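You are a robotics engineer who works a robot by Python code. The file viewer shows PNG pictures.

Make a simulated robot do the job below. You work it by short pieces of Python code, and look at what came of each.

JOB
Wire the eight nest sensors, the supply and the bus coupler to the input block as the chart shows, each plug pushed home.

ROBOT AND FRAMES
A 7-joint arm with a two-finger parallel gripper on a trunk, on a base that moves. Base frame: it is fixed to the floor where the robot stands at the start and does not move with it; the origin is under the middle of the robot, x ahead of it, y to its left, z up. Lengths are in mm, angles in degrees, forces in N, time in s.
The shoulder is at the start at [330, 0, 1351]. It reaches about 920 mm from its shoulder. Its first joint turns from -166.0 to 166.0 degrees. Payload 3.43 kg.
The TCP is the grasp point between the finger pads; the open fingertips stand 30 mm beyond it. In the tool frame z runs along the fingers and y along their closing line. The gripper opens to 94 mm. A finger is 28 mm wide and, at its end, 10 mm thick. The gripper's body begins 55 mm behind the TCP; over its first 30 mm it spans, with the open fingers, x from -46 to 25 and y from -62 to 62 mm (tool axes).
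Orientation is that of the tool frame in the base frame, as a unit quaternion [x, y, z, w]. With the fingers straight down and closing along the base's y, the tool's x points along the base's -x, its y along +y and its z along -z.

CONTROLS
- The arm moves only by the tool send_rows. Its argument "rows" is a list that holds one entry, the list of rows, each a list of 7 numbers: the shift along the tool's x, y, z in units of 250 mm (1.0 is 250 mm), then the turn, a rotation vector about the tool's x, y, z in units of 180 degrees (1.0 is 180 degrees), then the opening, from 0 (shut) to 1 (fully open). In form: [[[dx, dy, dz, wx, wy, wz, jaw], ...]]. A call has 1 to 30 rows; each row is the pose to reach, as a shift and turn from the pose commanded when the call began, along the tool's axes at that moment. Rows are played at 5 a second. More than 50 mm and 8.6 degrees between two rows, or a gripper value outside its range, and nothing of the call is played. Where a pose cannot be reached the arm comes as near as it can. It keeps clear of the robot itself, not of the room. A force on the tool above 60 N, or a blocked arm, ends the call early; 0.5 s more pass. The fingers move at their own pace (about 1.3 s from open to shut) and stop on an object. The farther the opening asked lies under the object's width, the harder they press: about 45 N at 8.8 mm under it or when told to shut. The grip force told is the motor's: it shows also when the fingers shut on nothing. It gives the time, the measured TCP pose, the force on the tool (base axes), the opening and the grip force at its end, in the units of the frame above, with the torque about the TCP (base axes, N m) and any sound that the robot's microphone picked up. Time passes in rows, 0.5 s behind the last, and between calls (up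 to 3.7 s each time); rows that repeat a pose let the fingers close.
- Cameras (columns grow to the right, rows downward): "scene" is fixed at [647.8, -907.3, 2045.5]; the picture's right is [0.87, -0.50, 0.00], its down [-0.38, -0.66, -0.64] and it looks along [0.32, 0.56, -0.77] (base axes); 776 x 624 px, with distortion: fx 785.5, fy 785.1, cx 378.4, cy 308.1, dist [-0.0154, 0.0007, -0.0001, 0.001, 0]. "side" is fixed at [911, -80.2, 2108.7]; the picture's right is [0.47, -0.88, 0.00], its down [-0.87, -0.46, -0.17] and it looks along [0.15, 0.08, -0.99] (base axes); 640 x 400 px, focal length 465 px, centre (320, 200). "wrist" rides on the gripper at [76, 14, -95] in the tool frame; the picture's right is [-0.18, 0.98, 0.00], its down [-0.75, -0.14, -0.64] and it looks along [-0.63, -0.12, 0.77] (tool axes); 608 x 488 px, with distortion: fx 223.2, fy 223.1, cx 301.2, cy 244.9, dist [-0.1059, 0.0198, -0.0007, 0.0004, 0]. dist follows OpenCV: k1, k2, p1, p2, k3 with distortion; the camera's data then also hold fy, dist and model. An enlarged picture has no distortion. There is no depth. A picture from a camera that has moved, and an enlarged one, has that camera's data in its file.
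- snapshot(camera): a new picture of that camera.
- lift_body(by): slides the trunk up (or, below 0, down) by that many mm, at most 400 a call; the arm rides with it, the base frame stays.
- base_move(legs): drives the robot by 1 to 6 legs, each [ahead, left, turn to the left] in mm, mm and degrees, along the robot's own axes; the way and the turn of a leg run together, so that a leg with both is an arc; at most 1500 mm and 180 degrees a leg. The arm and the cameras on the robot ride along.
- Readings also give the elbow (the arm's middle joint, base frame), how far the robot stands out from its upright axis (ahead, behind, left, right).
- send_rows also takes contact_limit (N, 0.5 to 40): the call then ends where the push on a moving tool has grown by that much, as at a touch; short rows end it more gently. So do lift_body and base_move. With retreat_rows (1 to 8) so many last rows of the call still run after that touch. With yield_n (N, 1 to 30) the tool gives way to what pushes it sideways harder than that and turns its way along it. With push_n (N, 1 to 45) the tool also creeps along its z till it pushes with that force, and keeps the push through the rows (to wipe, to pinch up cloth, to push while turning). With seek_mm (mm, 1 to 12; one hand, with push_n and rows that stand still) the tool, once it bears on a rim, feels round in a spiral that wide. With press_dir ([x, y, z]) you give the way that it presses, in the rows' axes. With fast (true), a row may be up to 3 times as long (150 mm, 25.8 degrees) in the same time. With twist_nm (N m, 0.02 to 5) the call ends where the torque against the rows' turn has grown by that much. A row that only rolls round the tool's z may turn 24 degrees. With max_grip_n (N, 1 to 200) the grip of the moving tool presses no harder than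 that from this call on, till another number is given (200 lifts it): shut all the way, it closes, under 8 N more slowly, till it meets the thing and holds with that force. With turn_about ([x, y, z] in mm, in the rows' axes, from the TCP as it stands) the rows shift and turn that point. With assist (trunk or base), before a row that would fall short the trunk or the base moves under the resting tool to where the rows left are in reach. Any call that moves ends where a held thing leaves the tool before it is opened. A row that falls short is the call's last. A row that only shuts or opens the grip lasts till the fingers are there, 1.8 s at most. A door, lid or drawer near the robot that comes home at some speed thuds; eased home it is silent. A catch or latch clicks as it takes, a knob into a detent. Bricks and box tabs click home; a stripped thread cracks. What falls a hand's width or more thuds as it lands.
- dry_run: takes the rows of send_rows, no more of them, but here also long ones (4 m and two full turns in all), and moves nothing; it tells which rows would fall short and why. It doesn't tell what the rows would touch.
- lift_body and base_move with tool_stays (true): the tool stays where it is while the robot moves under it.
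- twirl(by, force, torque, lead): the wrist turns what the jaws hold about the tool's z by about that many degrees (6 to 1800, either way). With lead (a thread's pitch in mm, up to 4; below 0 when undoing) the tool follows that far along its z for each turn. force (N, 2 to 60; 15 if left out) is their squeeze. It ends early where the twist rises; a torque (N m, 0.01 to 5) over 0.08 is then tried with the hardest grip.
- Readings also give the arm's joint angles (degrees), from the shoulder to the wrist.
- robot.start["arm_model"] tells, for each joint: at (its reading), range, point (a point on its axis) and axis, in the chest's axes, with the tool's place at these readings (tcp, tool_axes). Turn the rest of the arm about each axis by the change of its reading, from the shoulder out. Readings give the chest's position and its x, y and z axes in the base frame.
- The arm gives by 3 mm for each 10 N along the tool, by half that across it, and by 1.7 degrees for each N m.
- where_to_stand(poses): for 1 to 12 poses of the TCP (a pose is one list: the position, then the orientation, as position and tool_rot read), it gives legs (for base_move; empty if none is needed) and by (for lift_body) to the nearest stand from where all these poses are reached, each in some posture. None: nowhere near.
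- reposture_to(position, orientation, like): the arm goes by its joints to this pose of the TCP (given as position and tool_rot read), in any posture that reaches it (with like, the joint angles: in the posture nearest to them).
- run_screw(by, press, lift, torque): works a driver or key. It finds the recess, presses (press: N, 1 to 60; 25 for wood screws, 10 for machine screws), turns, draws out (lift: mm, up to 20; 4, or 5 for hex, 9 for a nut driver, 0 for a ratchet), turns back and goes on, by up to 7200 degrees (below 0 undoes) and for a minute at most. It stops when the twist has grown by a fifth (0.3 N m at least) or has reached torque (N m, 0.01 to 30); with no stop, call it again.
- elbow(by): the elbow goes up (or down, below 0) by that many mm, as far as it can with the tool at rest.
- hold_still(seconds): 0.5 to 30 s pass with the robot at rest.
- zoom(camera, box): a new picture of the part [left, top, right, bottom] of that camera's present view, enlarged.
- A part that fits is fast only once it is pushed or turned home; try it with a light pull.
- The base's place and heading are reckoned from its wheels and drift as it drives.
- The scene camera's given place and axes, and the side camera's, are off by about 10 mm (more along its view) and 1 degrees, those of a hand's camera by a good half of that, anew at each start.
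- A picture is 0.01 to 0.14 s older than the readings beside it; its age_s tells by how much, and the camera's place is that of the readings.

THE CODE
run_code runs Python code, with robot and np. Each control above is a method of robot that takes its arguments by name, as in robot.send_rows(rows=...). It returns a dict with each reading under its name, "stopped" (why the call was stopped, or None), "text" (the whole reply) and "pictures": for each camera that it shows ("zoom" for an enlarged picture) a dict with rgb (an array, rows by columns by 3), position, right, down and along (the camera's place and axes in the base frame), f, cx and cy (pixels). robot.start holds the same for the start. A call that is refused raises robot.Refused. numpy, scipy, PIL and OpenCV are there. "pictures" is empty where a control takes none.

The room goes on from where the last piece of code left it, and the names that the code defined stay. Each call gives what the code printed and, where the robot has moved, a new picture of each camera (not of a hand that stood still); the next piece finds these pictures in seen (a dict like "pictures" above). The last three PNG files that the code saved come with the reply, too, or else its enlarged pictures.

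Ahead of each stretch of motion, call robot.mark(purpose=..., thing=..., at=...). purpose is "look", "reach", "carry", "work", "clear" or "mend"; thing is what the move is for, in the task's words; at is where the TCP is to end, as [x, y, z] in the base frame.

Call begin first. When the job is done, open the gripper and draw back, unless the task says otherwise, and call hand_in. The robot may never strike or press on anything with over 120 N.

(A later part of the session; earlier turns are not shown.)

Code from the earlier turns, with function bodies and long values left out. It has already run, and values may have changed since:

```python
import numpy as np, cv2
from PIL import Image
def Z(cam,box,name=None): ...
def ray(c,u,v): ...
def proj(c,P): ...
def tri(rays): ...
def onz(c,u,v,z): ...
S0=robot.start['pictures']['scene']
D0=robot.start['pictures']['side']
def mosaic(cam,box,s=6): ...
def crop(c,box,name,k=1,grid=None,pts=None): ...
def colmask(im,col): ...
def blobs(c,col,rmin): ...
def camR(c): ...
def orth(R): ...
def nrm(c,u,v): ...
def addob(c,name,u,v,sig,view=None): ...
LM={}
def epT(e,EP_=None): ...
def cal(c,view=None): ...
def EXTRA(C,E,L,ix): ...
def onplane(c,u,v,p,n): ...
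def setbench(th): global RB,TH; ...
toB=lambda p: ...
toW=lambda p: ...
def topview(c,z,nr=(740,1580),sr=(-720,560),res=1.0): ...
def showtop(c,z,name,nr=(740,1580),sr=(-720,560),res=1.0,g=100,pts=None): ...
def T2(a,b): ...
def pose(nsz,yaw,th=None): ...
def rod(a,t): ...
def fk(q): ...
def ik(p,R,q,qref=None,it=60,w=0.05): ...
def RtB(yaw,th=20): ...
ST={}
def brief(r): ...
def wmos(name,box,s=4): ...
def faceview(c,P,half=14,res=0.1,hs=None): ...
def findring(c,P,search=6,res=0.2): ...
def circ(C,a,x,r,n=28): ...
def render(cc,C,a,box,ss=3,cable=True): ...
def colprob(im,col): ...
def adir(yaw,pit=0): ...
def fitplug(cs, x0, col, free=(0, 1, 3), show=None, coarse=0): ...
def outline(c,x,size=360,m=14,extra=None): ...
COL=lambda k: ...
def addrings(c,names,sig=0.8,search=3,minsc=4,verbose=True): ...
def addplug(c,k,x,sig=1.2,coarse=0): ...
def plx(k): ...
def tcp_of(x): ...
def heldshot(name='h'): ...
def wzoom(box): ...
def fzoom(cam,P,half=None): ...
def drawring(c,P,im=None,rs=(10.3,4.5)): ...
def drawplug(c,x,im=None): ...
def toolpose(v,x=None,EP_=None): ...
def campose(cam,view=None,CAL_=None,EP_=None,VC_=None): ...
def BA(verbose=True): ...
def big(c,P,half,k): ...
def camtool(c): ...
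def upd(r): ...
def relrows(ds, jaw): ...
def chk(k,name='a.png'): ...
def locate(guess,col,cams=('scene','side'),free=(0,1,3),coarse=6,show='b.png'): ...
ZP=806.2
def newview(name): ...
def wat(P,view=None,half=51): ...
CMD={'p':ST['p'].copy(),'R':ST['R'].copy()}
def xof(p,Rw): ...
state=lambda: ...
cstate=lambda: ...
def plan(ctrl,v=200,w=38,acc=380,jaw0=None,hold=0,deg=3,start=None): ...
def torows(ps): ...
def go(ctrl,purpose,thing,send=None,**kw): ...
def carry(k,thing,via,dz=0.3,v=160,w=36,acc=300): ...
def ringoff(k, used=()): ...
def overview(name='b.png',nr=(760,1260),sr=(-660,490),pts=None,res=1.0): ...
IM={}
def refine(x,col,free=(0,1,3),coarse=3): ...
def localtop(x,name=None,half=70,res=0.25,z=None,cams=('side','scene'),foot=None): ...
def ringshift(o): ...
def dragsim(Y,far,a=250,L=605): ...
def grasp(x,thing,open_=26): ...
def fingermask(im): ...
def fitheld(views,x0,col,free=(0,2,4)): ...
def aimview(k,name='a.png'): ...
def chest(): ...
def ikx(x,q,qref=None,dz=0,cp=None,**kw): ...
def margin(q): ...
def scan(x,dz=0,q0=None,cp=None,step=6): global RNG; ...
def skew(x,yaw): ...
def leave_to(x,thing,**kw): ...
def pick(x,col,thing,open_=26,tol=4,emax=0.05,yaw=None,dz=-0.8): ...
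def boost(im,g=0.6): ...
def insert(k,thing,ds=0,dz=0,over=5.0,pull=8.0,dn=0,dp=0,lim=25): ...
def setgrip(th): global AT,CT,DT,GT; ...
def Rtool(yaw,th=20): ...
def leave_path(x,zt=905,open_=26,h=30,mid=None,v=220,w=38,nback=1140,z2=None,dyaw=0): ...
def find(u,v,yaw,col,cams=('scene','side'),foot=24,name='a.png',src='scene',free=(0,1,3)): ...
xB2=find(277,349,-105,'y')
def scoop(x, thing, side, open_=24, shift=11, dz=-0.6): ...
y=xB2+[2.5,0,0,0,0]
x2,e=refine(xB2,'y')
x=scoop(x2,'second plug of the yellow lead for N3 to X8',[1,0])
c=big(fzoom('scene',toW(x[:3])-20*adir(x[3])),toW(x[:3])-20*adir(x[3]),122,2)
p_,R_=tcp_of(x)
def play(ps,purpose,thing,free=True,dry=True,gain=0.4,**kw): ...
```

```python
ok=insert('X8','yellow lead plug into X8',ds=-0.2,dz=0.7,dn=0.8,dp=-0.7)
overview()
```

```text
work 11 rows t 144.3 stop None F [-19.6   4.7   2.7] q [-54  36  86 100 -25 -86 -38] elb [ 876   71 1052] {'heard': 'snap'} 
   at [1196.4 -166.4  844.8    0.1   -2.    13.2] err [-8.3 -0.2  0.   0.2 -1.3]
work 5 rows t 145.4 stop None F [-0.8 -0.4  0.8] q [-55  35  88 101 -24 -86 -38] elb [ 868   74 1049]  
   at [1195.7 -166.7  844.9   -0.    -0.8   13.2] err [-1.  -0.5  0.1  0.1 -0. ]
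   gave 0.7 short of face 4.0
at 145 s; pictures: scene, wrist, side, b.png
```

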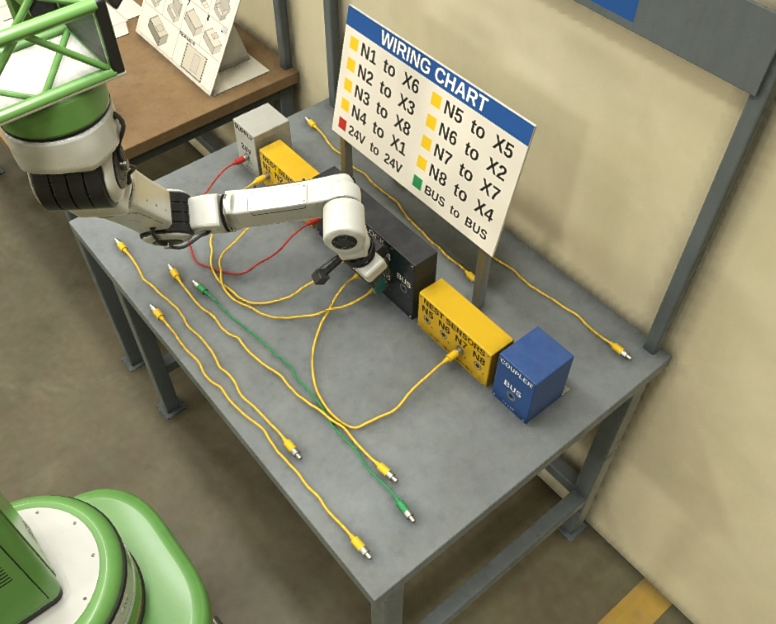

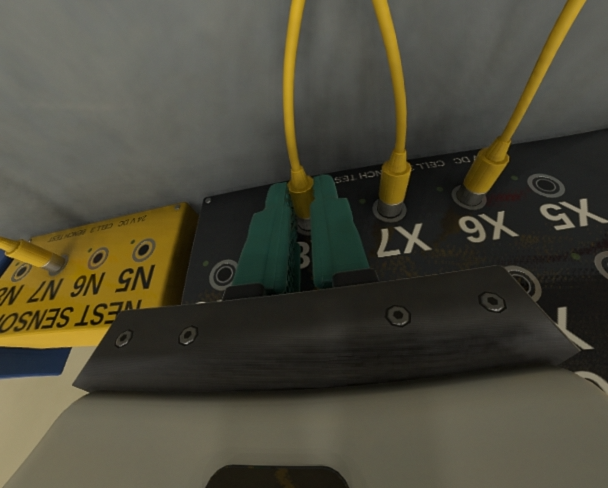

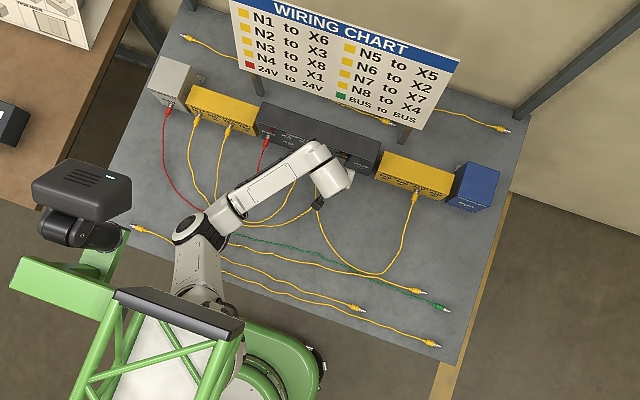

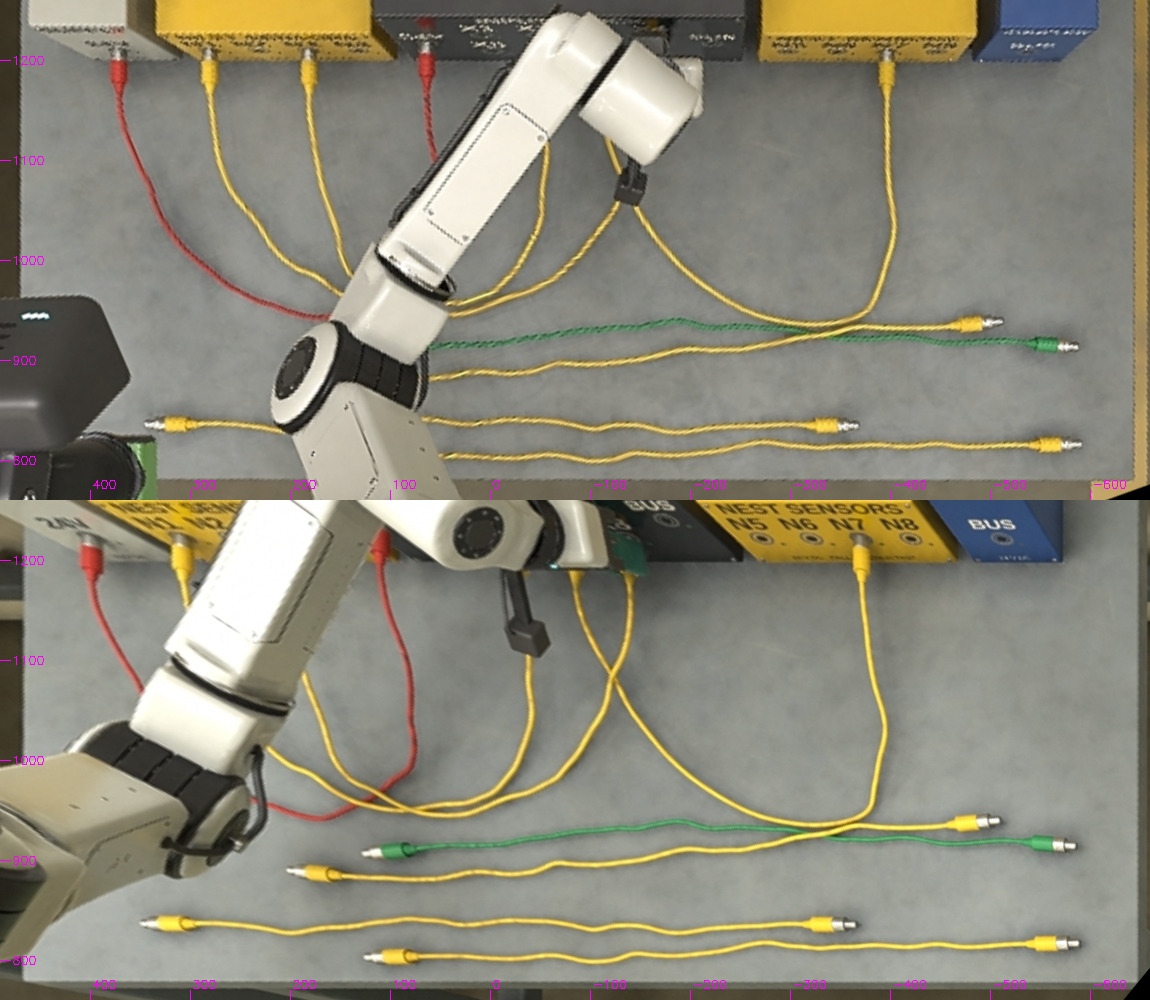

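```python
a,b_=chk('X8',name='tmp.png');IMa=boost(a['rgb'])[:,170:430]
p,R=CMD['p'],CMD['R']
r=play([(p+toW([-n,0,0]),R,0) for n in (2,3.5,3.5,3.5)],'work','light pull on yellow lead plug in X8',free=False,dry=False)
a,b_=chk('X8',name='tmp.png');import os;os.remove('tmp.png')
Image.fromarray(np.hstack([IMa,boost(a['rgb'])[:,170:430],boost(b_['rgb'])[:486]])).save('a.png')
```

```text
work 4 rows t 146.3 stop None F [ 7.1 -1.2 -0.3] q [-56  35  88 102 -23 -85 -38] elb [ 868   74 1048]  
   at [1196.  -166.2  845.1   -0.    -0.1   13.2] err [2.8 0.  0.3 0.1 0.6]
at 146 s; pictures: scene, wrist, side, a.png
```

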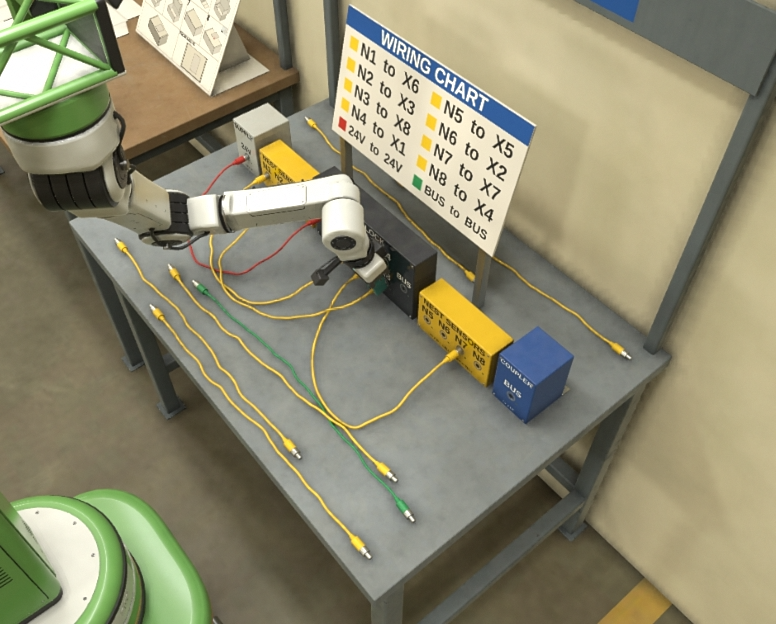

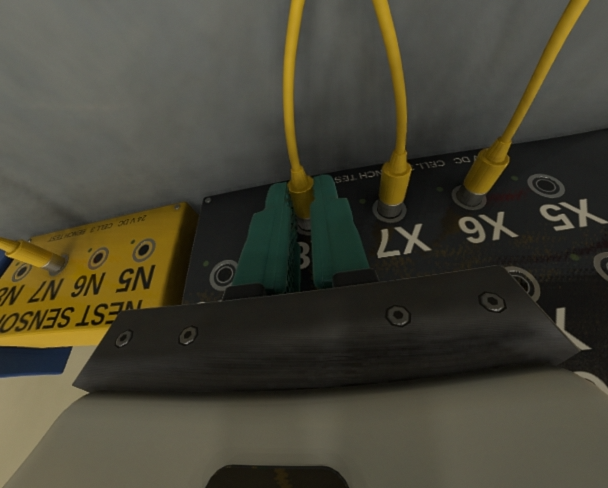

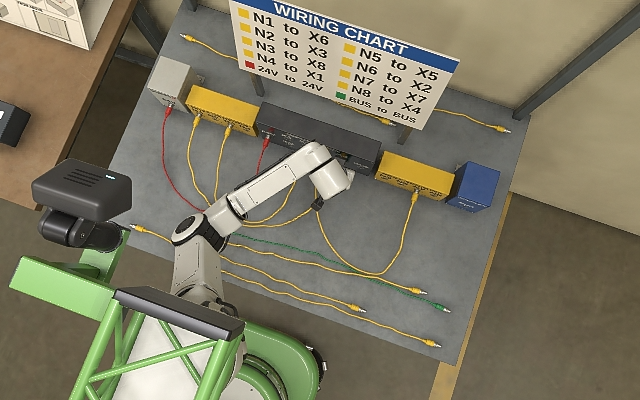

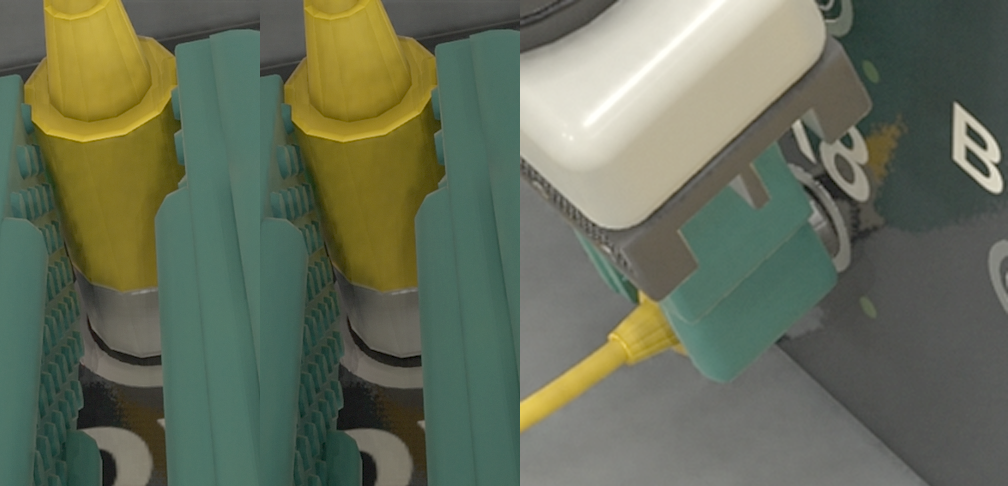

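```python
xV=find(203,288,100,'g',cams=('scene',),name='b.png')
setgrip(14)
r=leave_to(xV,'left plug of the green BUS lead',zt=925,mid=[[1020,-30,945,50,3,24]],nback=1135,open_=24)
x=pick(xV,'g','left plug of the green BUS lead',open_=24,dz=-0.5)
r=carry('BBUS','green lead plug to the input block BUS socket',[[x[0],x[1],860,x[3]-2],[970,60,925,70],[1070,-150,925,12],[1118,-220,888,0]],dz=0.0,v=160,w=34,acc=270)
t=aimview('BBUS')
```

```text
plug [906.4 110.3 806.2  96.    0. ] 0.015
reach 20 rows t 151.5 stop None F [-0.   0.4 -0.1] q [-112   56  124  124  -31  -93 -120] elb [ 632  205 1128]  
   at [906.5 110.7 837.1  96.3  -0.   24. ] err [ 0.1  0.5  0.9  0.3 -0. ]
refined [906.4 110.  806.2  96.    0. ] moved [-0.  -0.3  0.   0. ] cost 0.013
reach 7 rows t 153.4 stop None F [-0.2  0.6  4.7] q [-112   55  127  120  -29  -89 -120] elb [ 638  201 1119]  
   at [905.8 109.1 806.8  95.7   0.   13.7] err [-0.7 -0.1  1.1 -0.3  0. ]
carry 24 rows t 158.3 stop None F [-0.2 -0.2 -0.4] q [-39  56  97  99 -43 -82 -63] elb [ 977   78 1142]  
   at [1176.8 -224.8  873.8   -0.1    0.3   13.7] err [-2.1 -1.8 -0.3 -0.1  0.3]
rings [('X4', 16.2, array([0.7, 0. ])), ('X3', 14.4, array([0.5, 0.1]))] shift [ 0.1  0.6 -0. ]
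at 159 s; pictures: scene, wrist, side, b.png, a.png
```

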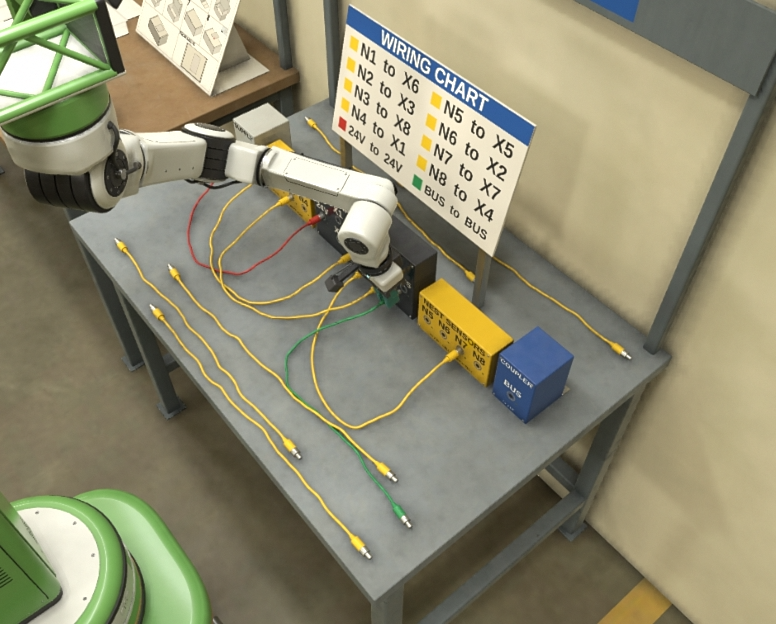

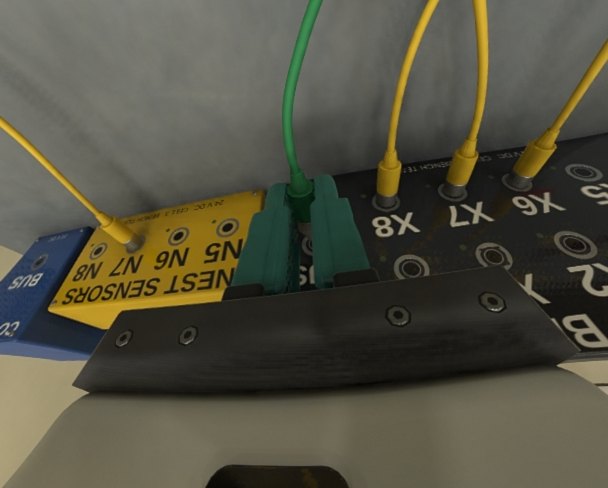

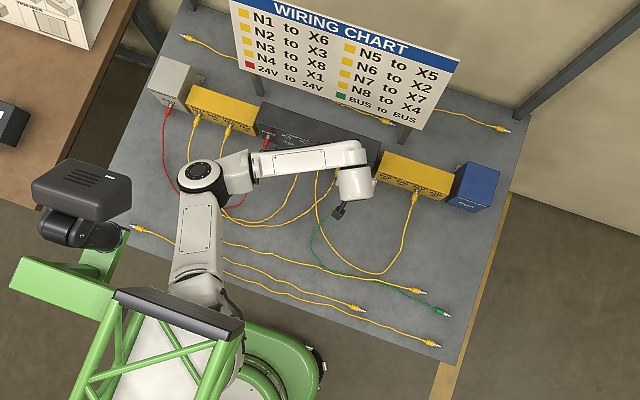

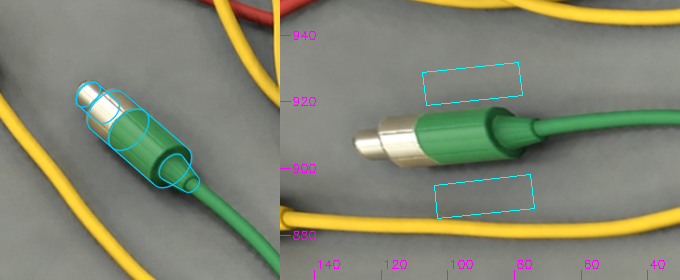

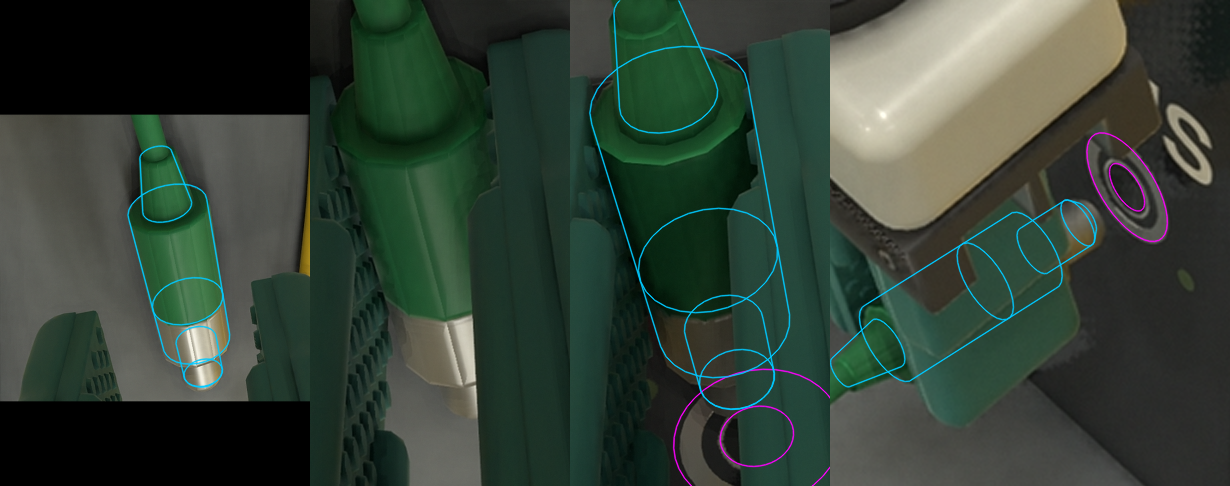

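```python
ok=insert('BBUS','green lead plug into the input block BUS socket',ds=0.4,dz=-0.1,dn=-1.0)
overview()
xE=find(175,273,84,'y',cams=('scene',))
```

```text
work 11 rows t 161.2 stop None F [-12.6   1.3   0.8] q [-37  57  96  94 -45 -81 -61] elb [ 986   74 1147] {'heard': 'snap'} 
   at [1198.1 -224.   873.5   -0.1   -0.4   13.7] err [-4.8 -1.4 -0.5 -0.1 -0.6]
work 5 rows t 162.5 stop None F [ 8.  -2.6 -2.9] q [-38  57  96  95 -44 -80 -61] elb [ 982   77 1147]  
   at [1198.  -223.2  873.    -0.1    0.7   13.7] err [ 3.1 -0.6 -1.  -0.1  0.6]
   gave 0.1 short of face -0.1
plug [888.1 185.2 806.2  84.1   0. ] 0.0188
at 163 s; pictures: scene, wrist, side, b.png, a.png
```

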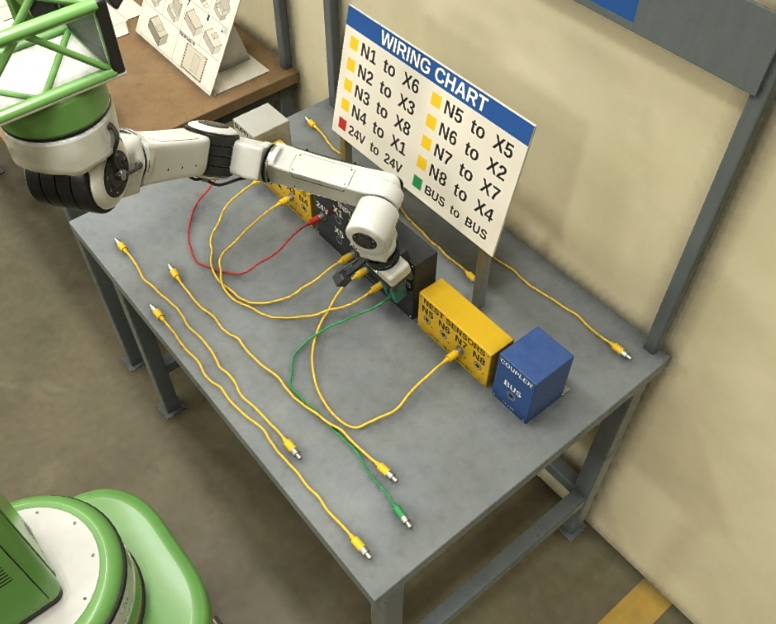

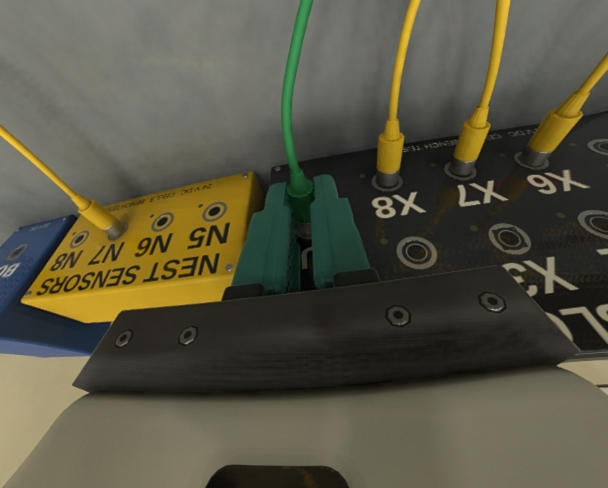

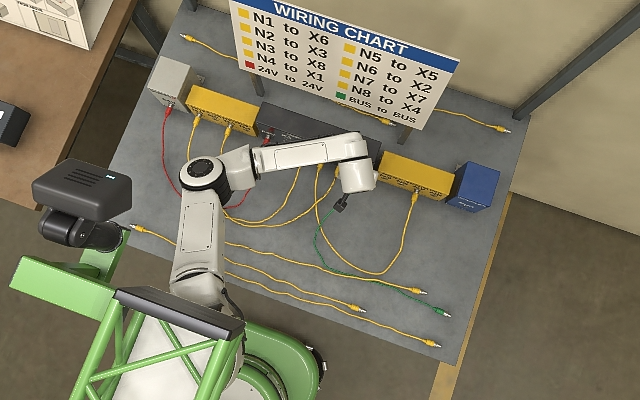

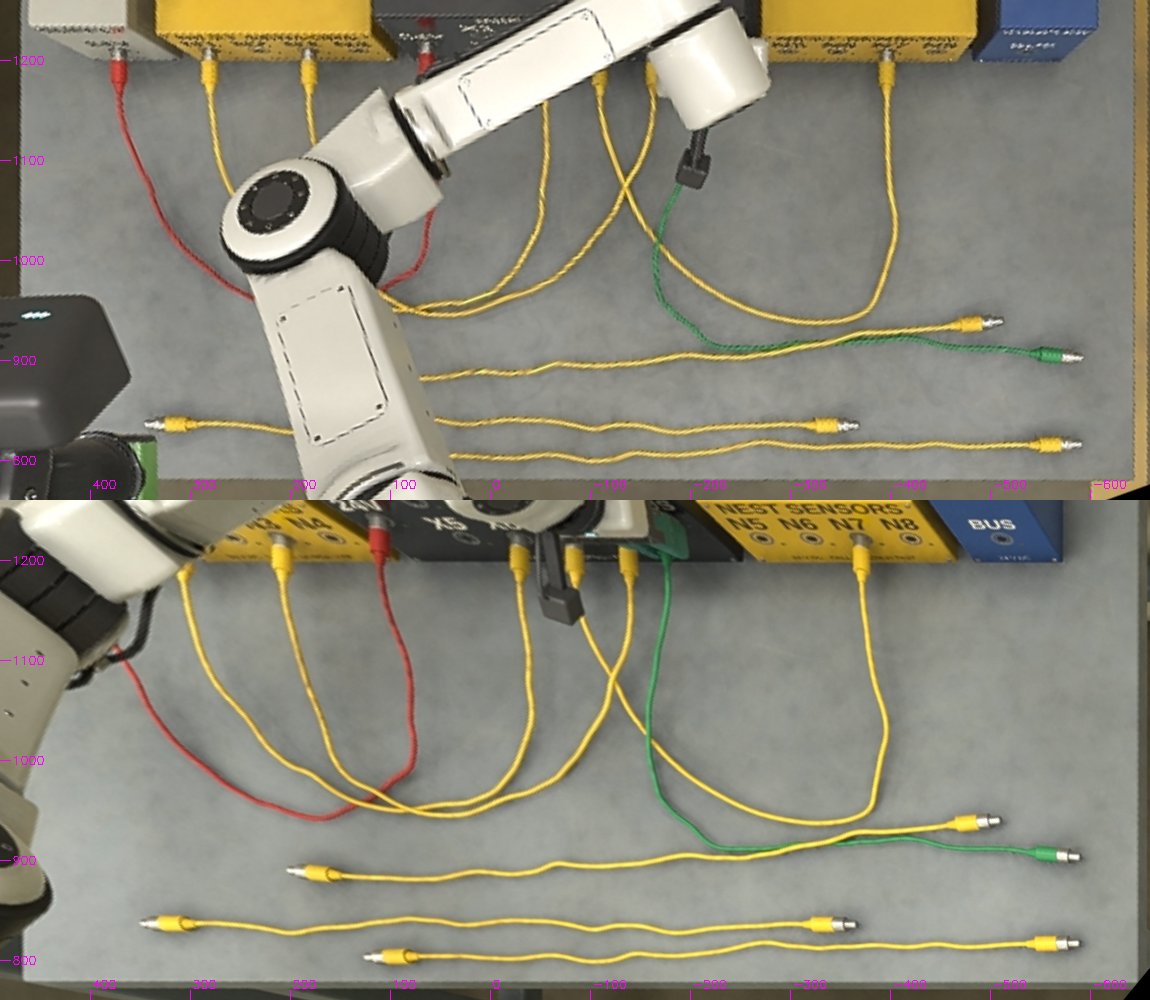

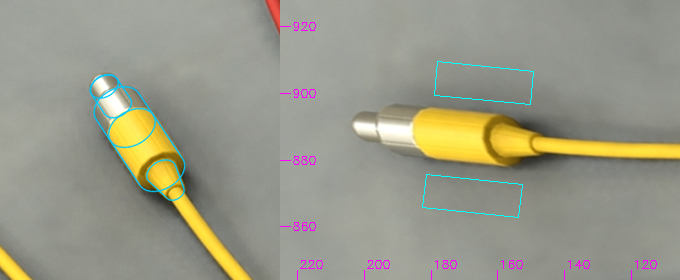

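```python
xER=find(385,470,-87,'y',name='b.png')
setgrip(10)
r=leave_to(xER,'right plug of the yellow lead for N5 to X5',zt=925,mid=[[1040,-370,945,-45,2,24]],nback=1135,open_=24)
x=pick(xER,'y','right plug of the yellow lead for N5 to X5',open_=24,dz=-0.4)
r=carry('N5','yellow lead plug to N5',[[x[0],x[1],860,x[3]+2],[985,-460,915,-68],[1070,-330,905,-12],[1118,-296,862,0]],dz=-0.3,v=160,w=34,acc=270)
t=aimview('N5')
```

```text
plug [ 938.2 -501.2  806.2  -83.7    0. ] 0.0096
reach 18 rows t 167.4 stop None F [ 0.3 -1.5  0.6] q [  3  56 102  91 -53 -71 -17] elb [1021 -134 1139]  
   at [ 936.1 -500.4  835.8  -83.8    0.    24.6] err [-2.1  0.8 -0.4 -0.1  0. ]
refined [ 938.3 -502.8  806.2  -83.9    0. ] moved [ 0.2 -1.6  0.  -0.2] cost 0.0108
reach 7 rows t 169.6 stop None F [-1.4  1.1  8.6] q [  3  54 102  87 -52 -68 -15] elb [1012 -133 1128]  
   at [ 936.4 -503.3  809.3  -83.8    0.2   13.4] err [-1.9 -1.3  3.5  0.   0.2]
carry 21 rows t 174.0 stop None F [-0.1 -0.4 -0.7] q [-25  53  92  86 -44 -81 -64] elb [1002    9 1126]  
   at [1179.  -296.1  843.6    0.1    0.1   13.4] err [ 0.3 -0.1 -0.   0.1  0.1]
rings [('N8', 12.5, array([-0.3, -0.9]))] shift [-0.3  0.1 -0.6]
at 174 s; pictures: scene, wrist, side, b.png, a.png
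```

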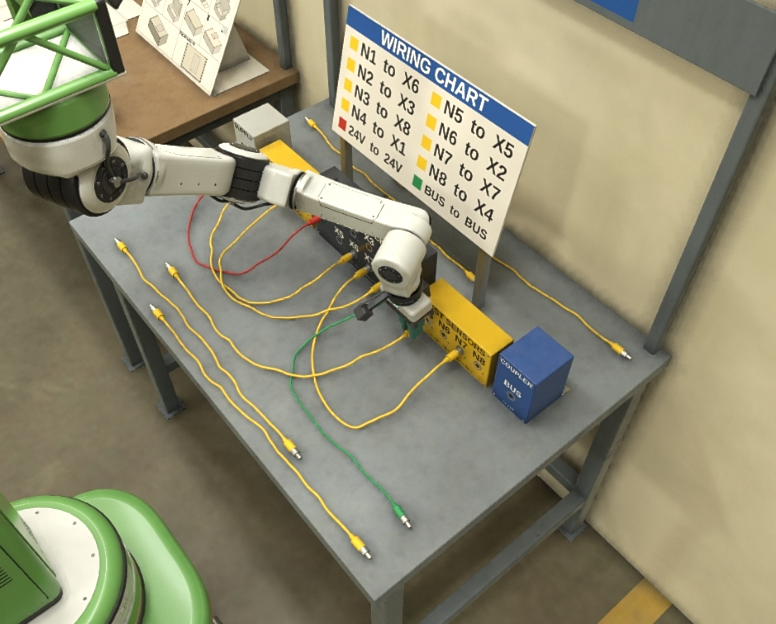

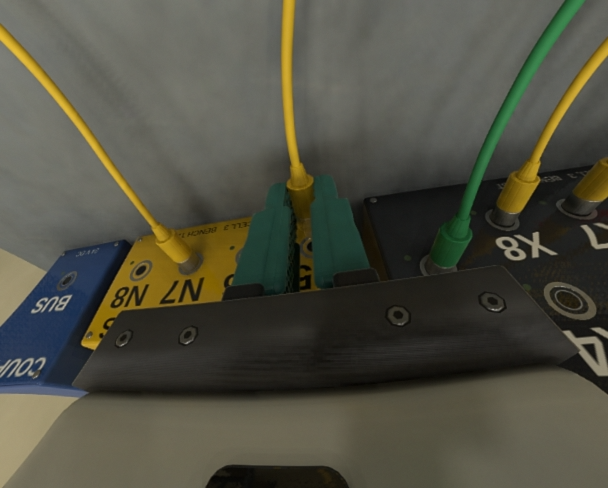

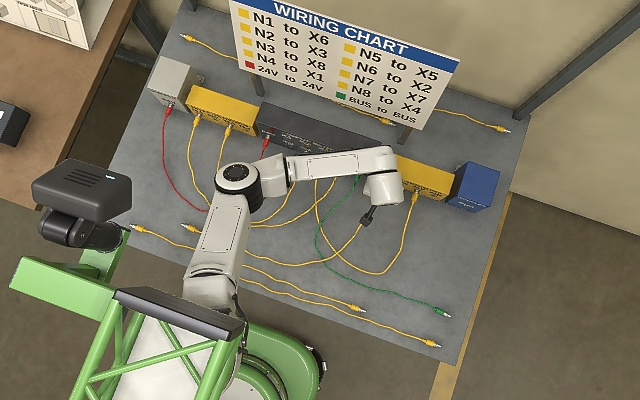

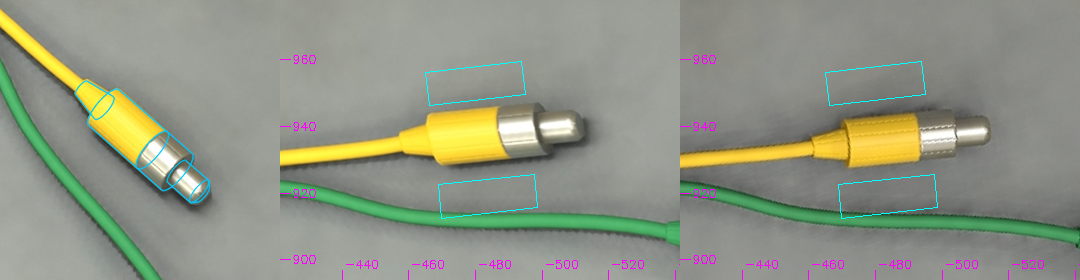

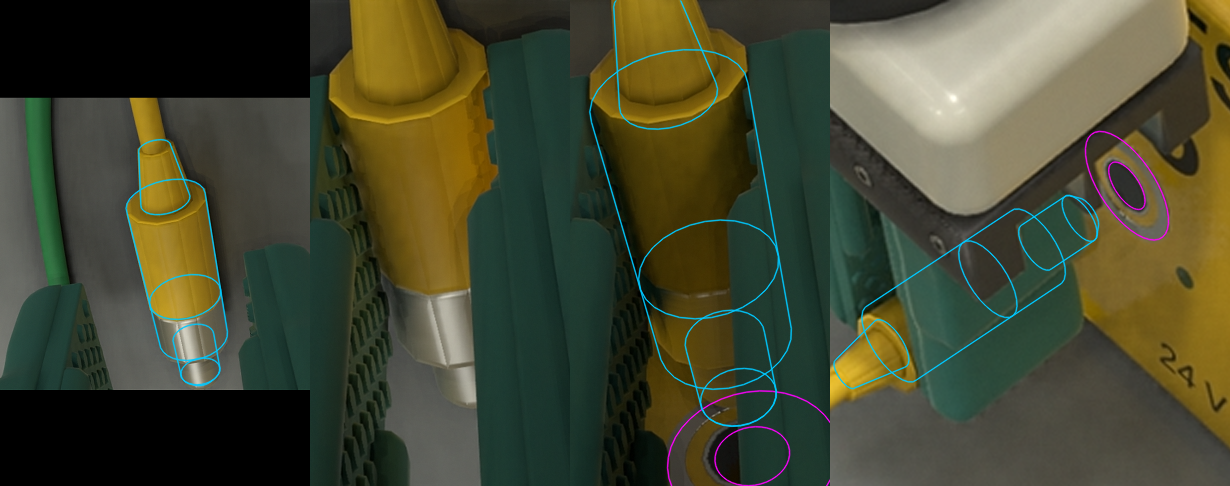

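```python
ok=insert('N5','yellow lead plug into N5',ds=0.0,dz=2.5,dn=0.0)
overview()
xVR=find(399,516,-97,'g')
```

```text
work 11 rows t 176.7 stop None F [-11.5   2.2   1.9] q [-23  54  90  82 -46 -81 -61] elb [1009    0 1133] {'heard': 'snap'} 
   at [1199.  -296.7  847.3    0.2   -0.5   13.4] err [-4.7 -0.7  0.8  0.1 -0.5]
work 5 rows t 177.9 stop None F [ 5.9 -1.  -2.6] q [-24  54  91  82 -46 -80 -62] elb [1008    0 1136]  
   at [1198.1 -296.8  846.2    0.2    0.4   13.4] err [ 2.3 -0.8 -0.3  0.1  0.4]
   gave 1.0 short of face 0.7
plug [ 902.4 -580.8  806.2  -96.4    0. ] 0.0077
at 178 s; pictures: scene, wrist, side, b.png, a.png
```

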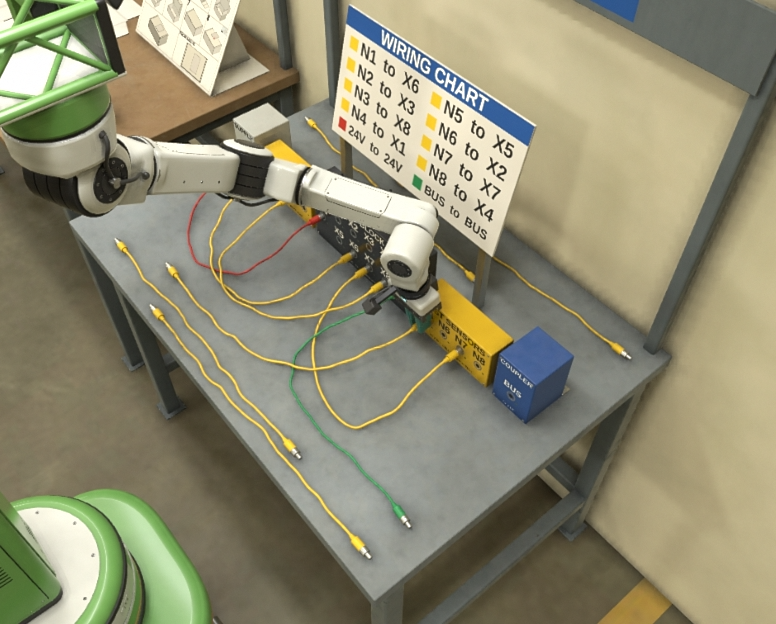

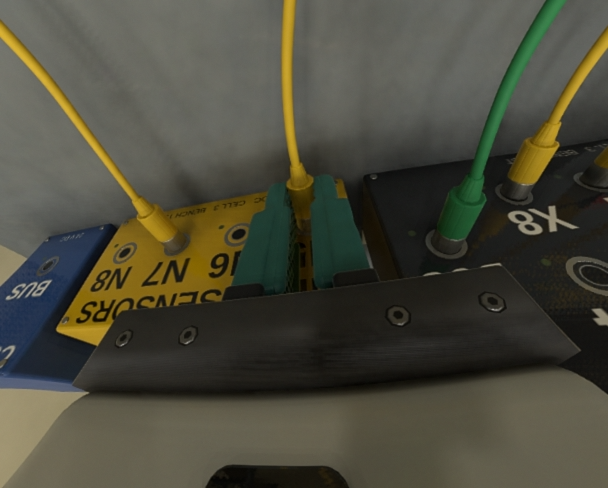

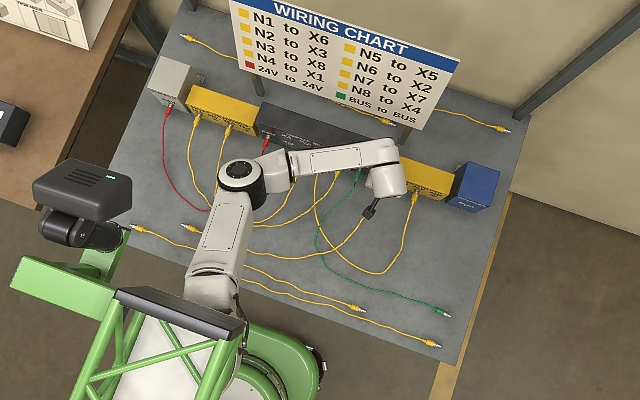

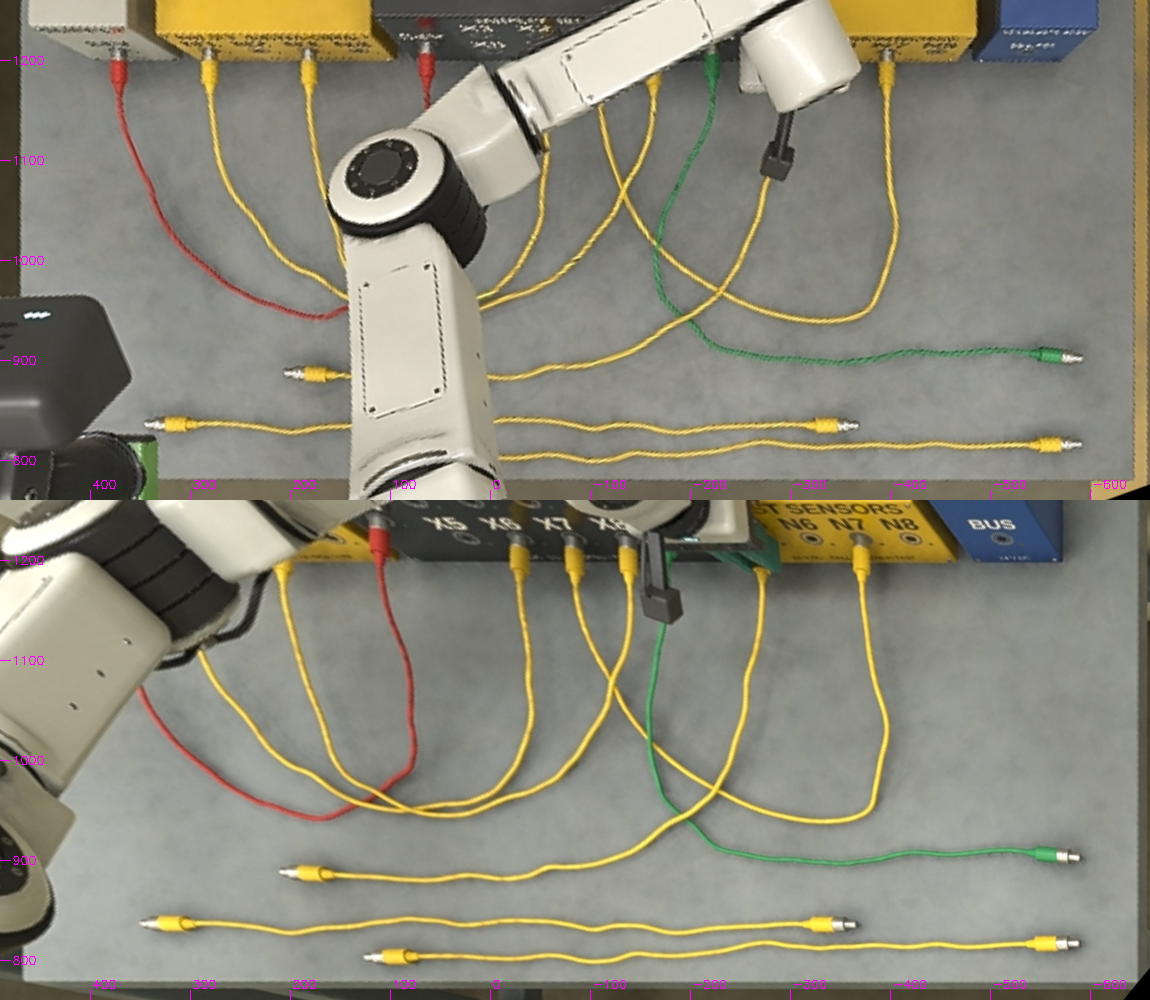

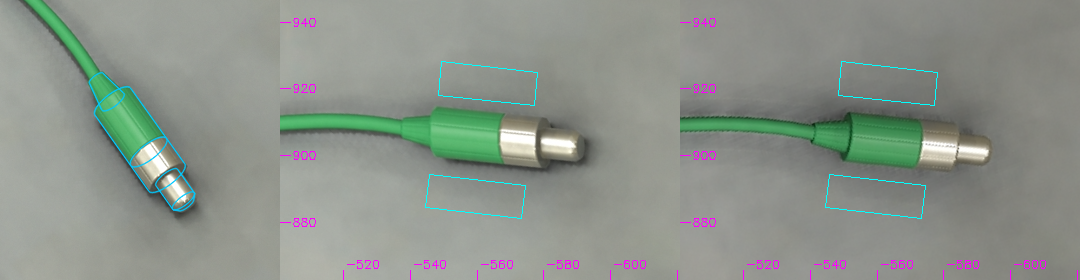

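```python
setgrip(15)
b=toB(LM['CBUS']);print(ikx([b[0]+5,b[1],b[2],0,0],[10,55,85,55,-45,-75,-70])[:2])
r=leave_to(xVR,'right plug of the green BUS lead',zt=915,mid=[[1020,-440,935,-48,-2,26]],nback=1135)
x=pick(xVR,'g','right plug of the green BUS lead',dz=-0.3)
r=carry('CBUS','green lead plug to the coupler BUS socket',[[x[0],x[1],850,x[3]+2],[965,-590,890,-70],[1060,-545,885,-14],[1118,-529,855,0]],dz=0.0,v=160,w=34,acc=270)
t=aimview('CBUS')
```

```text
(array([ 21.5,  60.9,  76.9,  41.7, -46.8, -70.3, -67.3]), np.float64(3.3683583610829184e-06))
reach 20 rows t 183.2 stop None F [ 0.5  0.4 -0.3] q [ 15  57  97  81 -57 -64  -5] elb [1005 -199 1144]  
   at [ 901.4 -581.   835.4  -96.6   -0.2   26.4] err [-1.  -0.2 -0.8 -0.2 -0.2]
refined [ 902.6 -580.9  806.2  -96.6    0. ] moved [ 0.2 -0.2  0.  -0.2] cost 0.0133
reach 7 rows t 185.4 stop None F [ 0.4 -0.2  0.2] q [ 16  54  98  77 -55 -62  -3] elb [ 996 -200 1130]  
   at [ 903.4 -579.4  804.8  -96.6   -0.3   13.6] err [ 0.7  0.8 -1.1 -0.1 -0.3]
carry 22 rows t 190.1 stop None F [0.4 0.  0.4] q [ 20  58  74  49 -41 -75 -70] elb [1005 -222 1160]  
   at [1178.8 -528.   844.2   -0.2   -0.1   13.6] err [ 0.4 -0.   0.1 -0.2 -0.1]
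rings [('N8', 11.7, array([-0.4,  0.2])), ('N6', 11.6, array([-0.5,  0.1]))] shift [ 0.2 -0.3 -0. ]
at 190 s; pictures: scene, wrist, side, a.png
```

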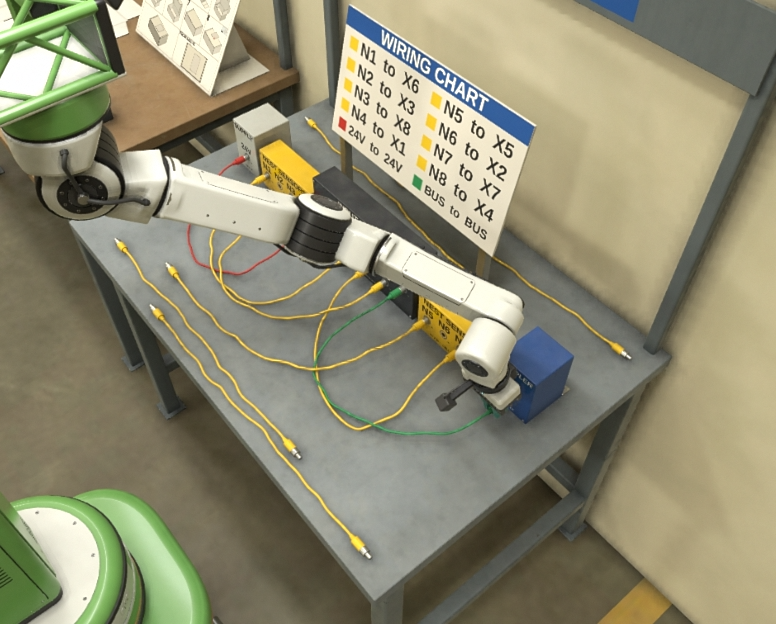

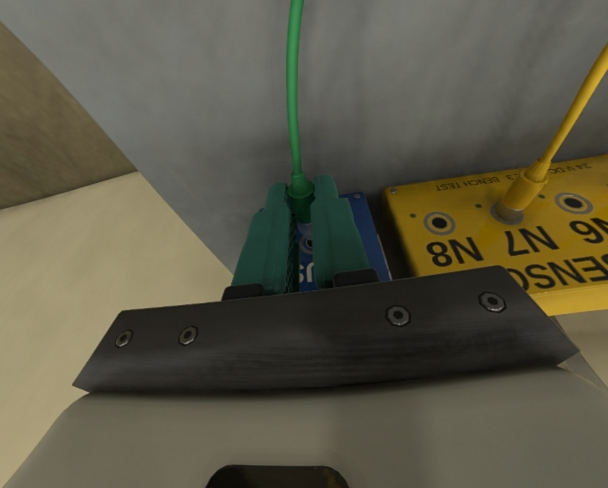

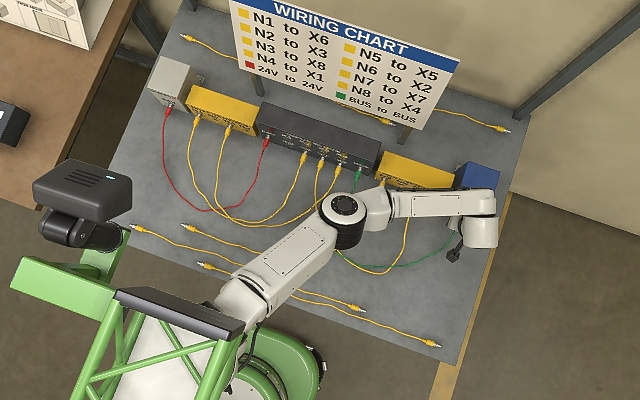

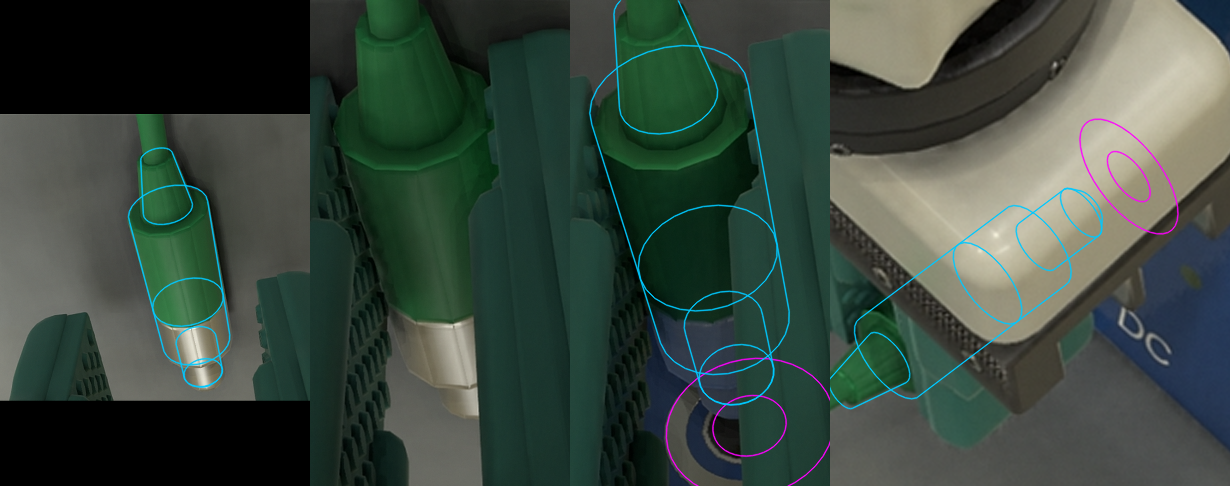

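```python
ok=insert('CBUS','green lead plug into the coupler BUS socket',ds=-0.3,dz=-0.7,dn=-1.0)
xE=find(172,271,86,'y',cams=('scene','side'))
```

```text
work 11 rows t 192.8 stop None F [-11.4   4.    1.9] q [ 22  58  71  43 -42 -73 -66] elb [1006 -234 1166] {'heard': 'snap'} 
   at [1196.  -527.8  843.2    0.1   -0.5   13.6] err [-6.4  0.5 -0.1  0.2 -0.4]
work 5 rows t 194.4 stop None F [ 5.1 -3.  -1.3] q [ 21  58  72  45 -41 -73 -67] elb [1005 -230 1164]  
   at [1196.6 -529.2  843.4   -0.2    0.4   13.6] err [ 2.3 -0.9  0.1 -0.1  0.4]
   gave -0.6 short of face 0.7
plug [887.  192.7 806.2  86.9   0. ] 0.0151
at 194 s; pictures: scene, wrist, side, a.png
```

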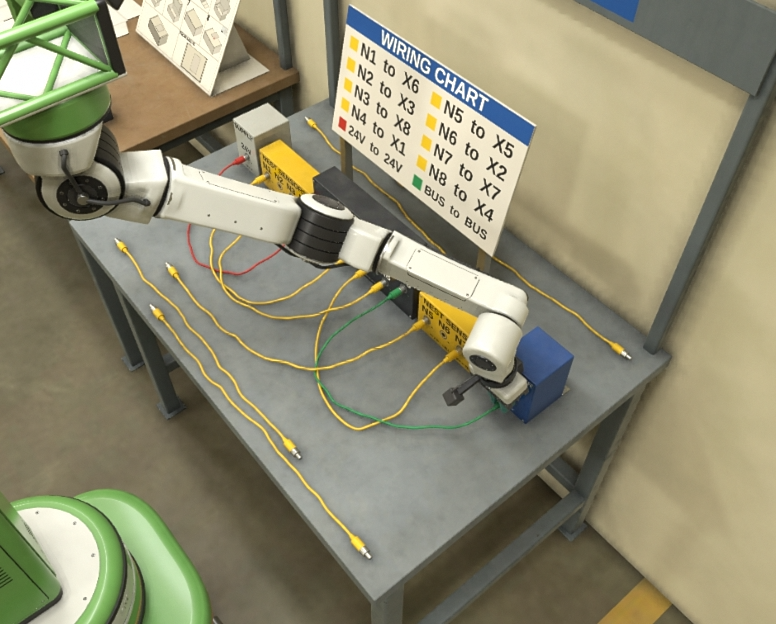

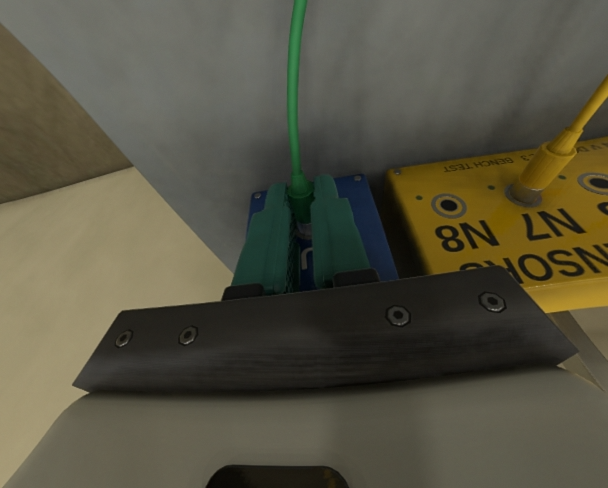

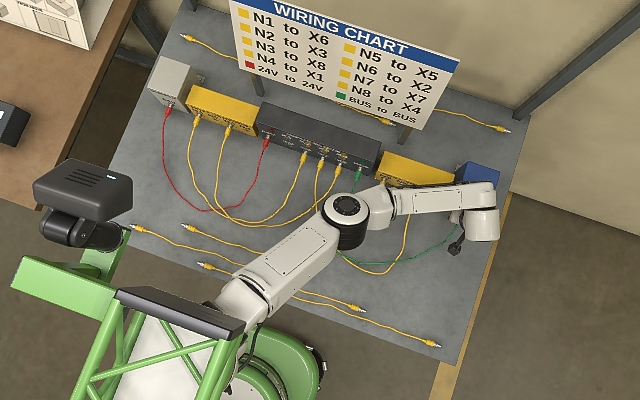

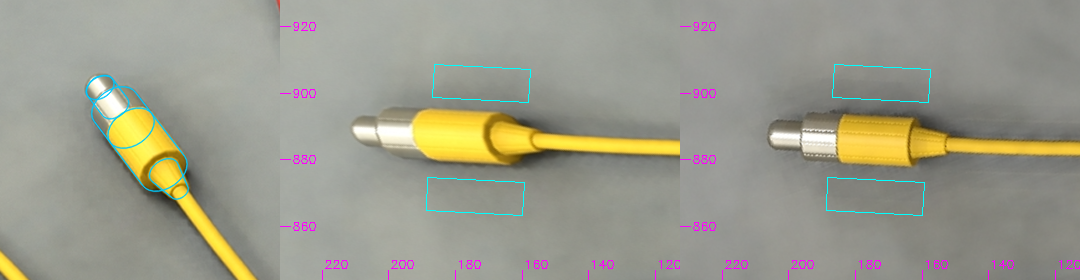

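```python
setgrip(19)
r=leave_to(xE,'second plug of the yellow lead for N5 to X5',zt=920,mid=[[1060,-300,950,15,-2,26],[960,60,945,60,0,26]],nback=1135,v=235)
x=pick(xE,'y','second plug of the yellow lead for N5 to X5',dz=-0.7)
r=carry('X5','yellow lead plug to X5',[[x[0],x[1],860,x[3]-2],[950,140,925,62],[1050,5,925,8],[1112,-10,865,0]],dz=0.0,v=150,w=32,acc=250)
t=aimview('X5')
```

```text
reach 25 rows t 200.8 stop None F [-1.   0.2 -0.5] q [-103   77  132  121  -36  -73 -125] elb [ 662  269 1239]  
   at [885.6 193.9 835.4  86.8  -0.   26.9] err [-1.4  1.3 -0.8 -0.1 -0. ]
refined [887.8 192.  806.2  86.7   0. ] moved [ 0.8 -0.6  0.  -0.2] cost 0.0151
reach 7 rows t 203.0 stop None F [0.1 0.1 0. ] q [-102   74  135  117  -34  -72 -125] elb [ 668  264 1223]  
   at [886.8 191.5 807.5  86.8  -0.1  13.5] err [-1.   0.3  2.   0.  -0.1]
carry 23 rows t 207.7 stop None F [-0.3 -0.6  0.6] q [-59  79 123 100 -52 -49 -60] elb [ 927  210 1257]  
   at [1179.3   -9.5  843.8    0.1    0.1   13.5] err [ 0.2  0.4 -0.2  0.1  0.1]
rings [('N4', 12.2, array([-0.9, -0.3]))] shift [ 0.3 -0.6 -0.4]
at 208 s; pictures: scene, wrist, side, a.png
```

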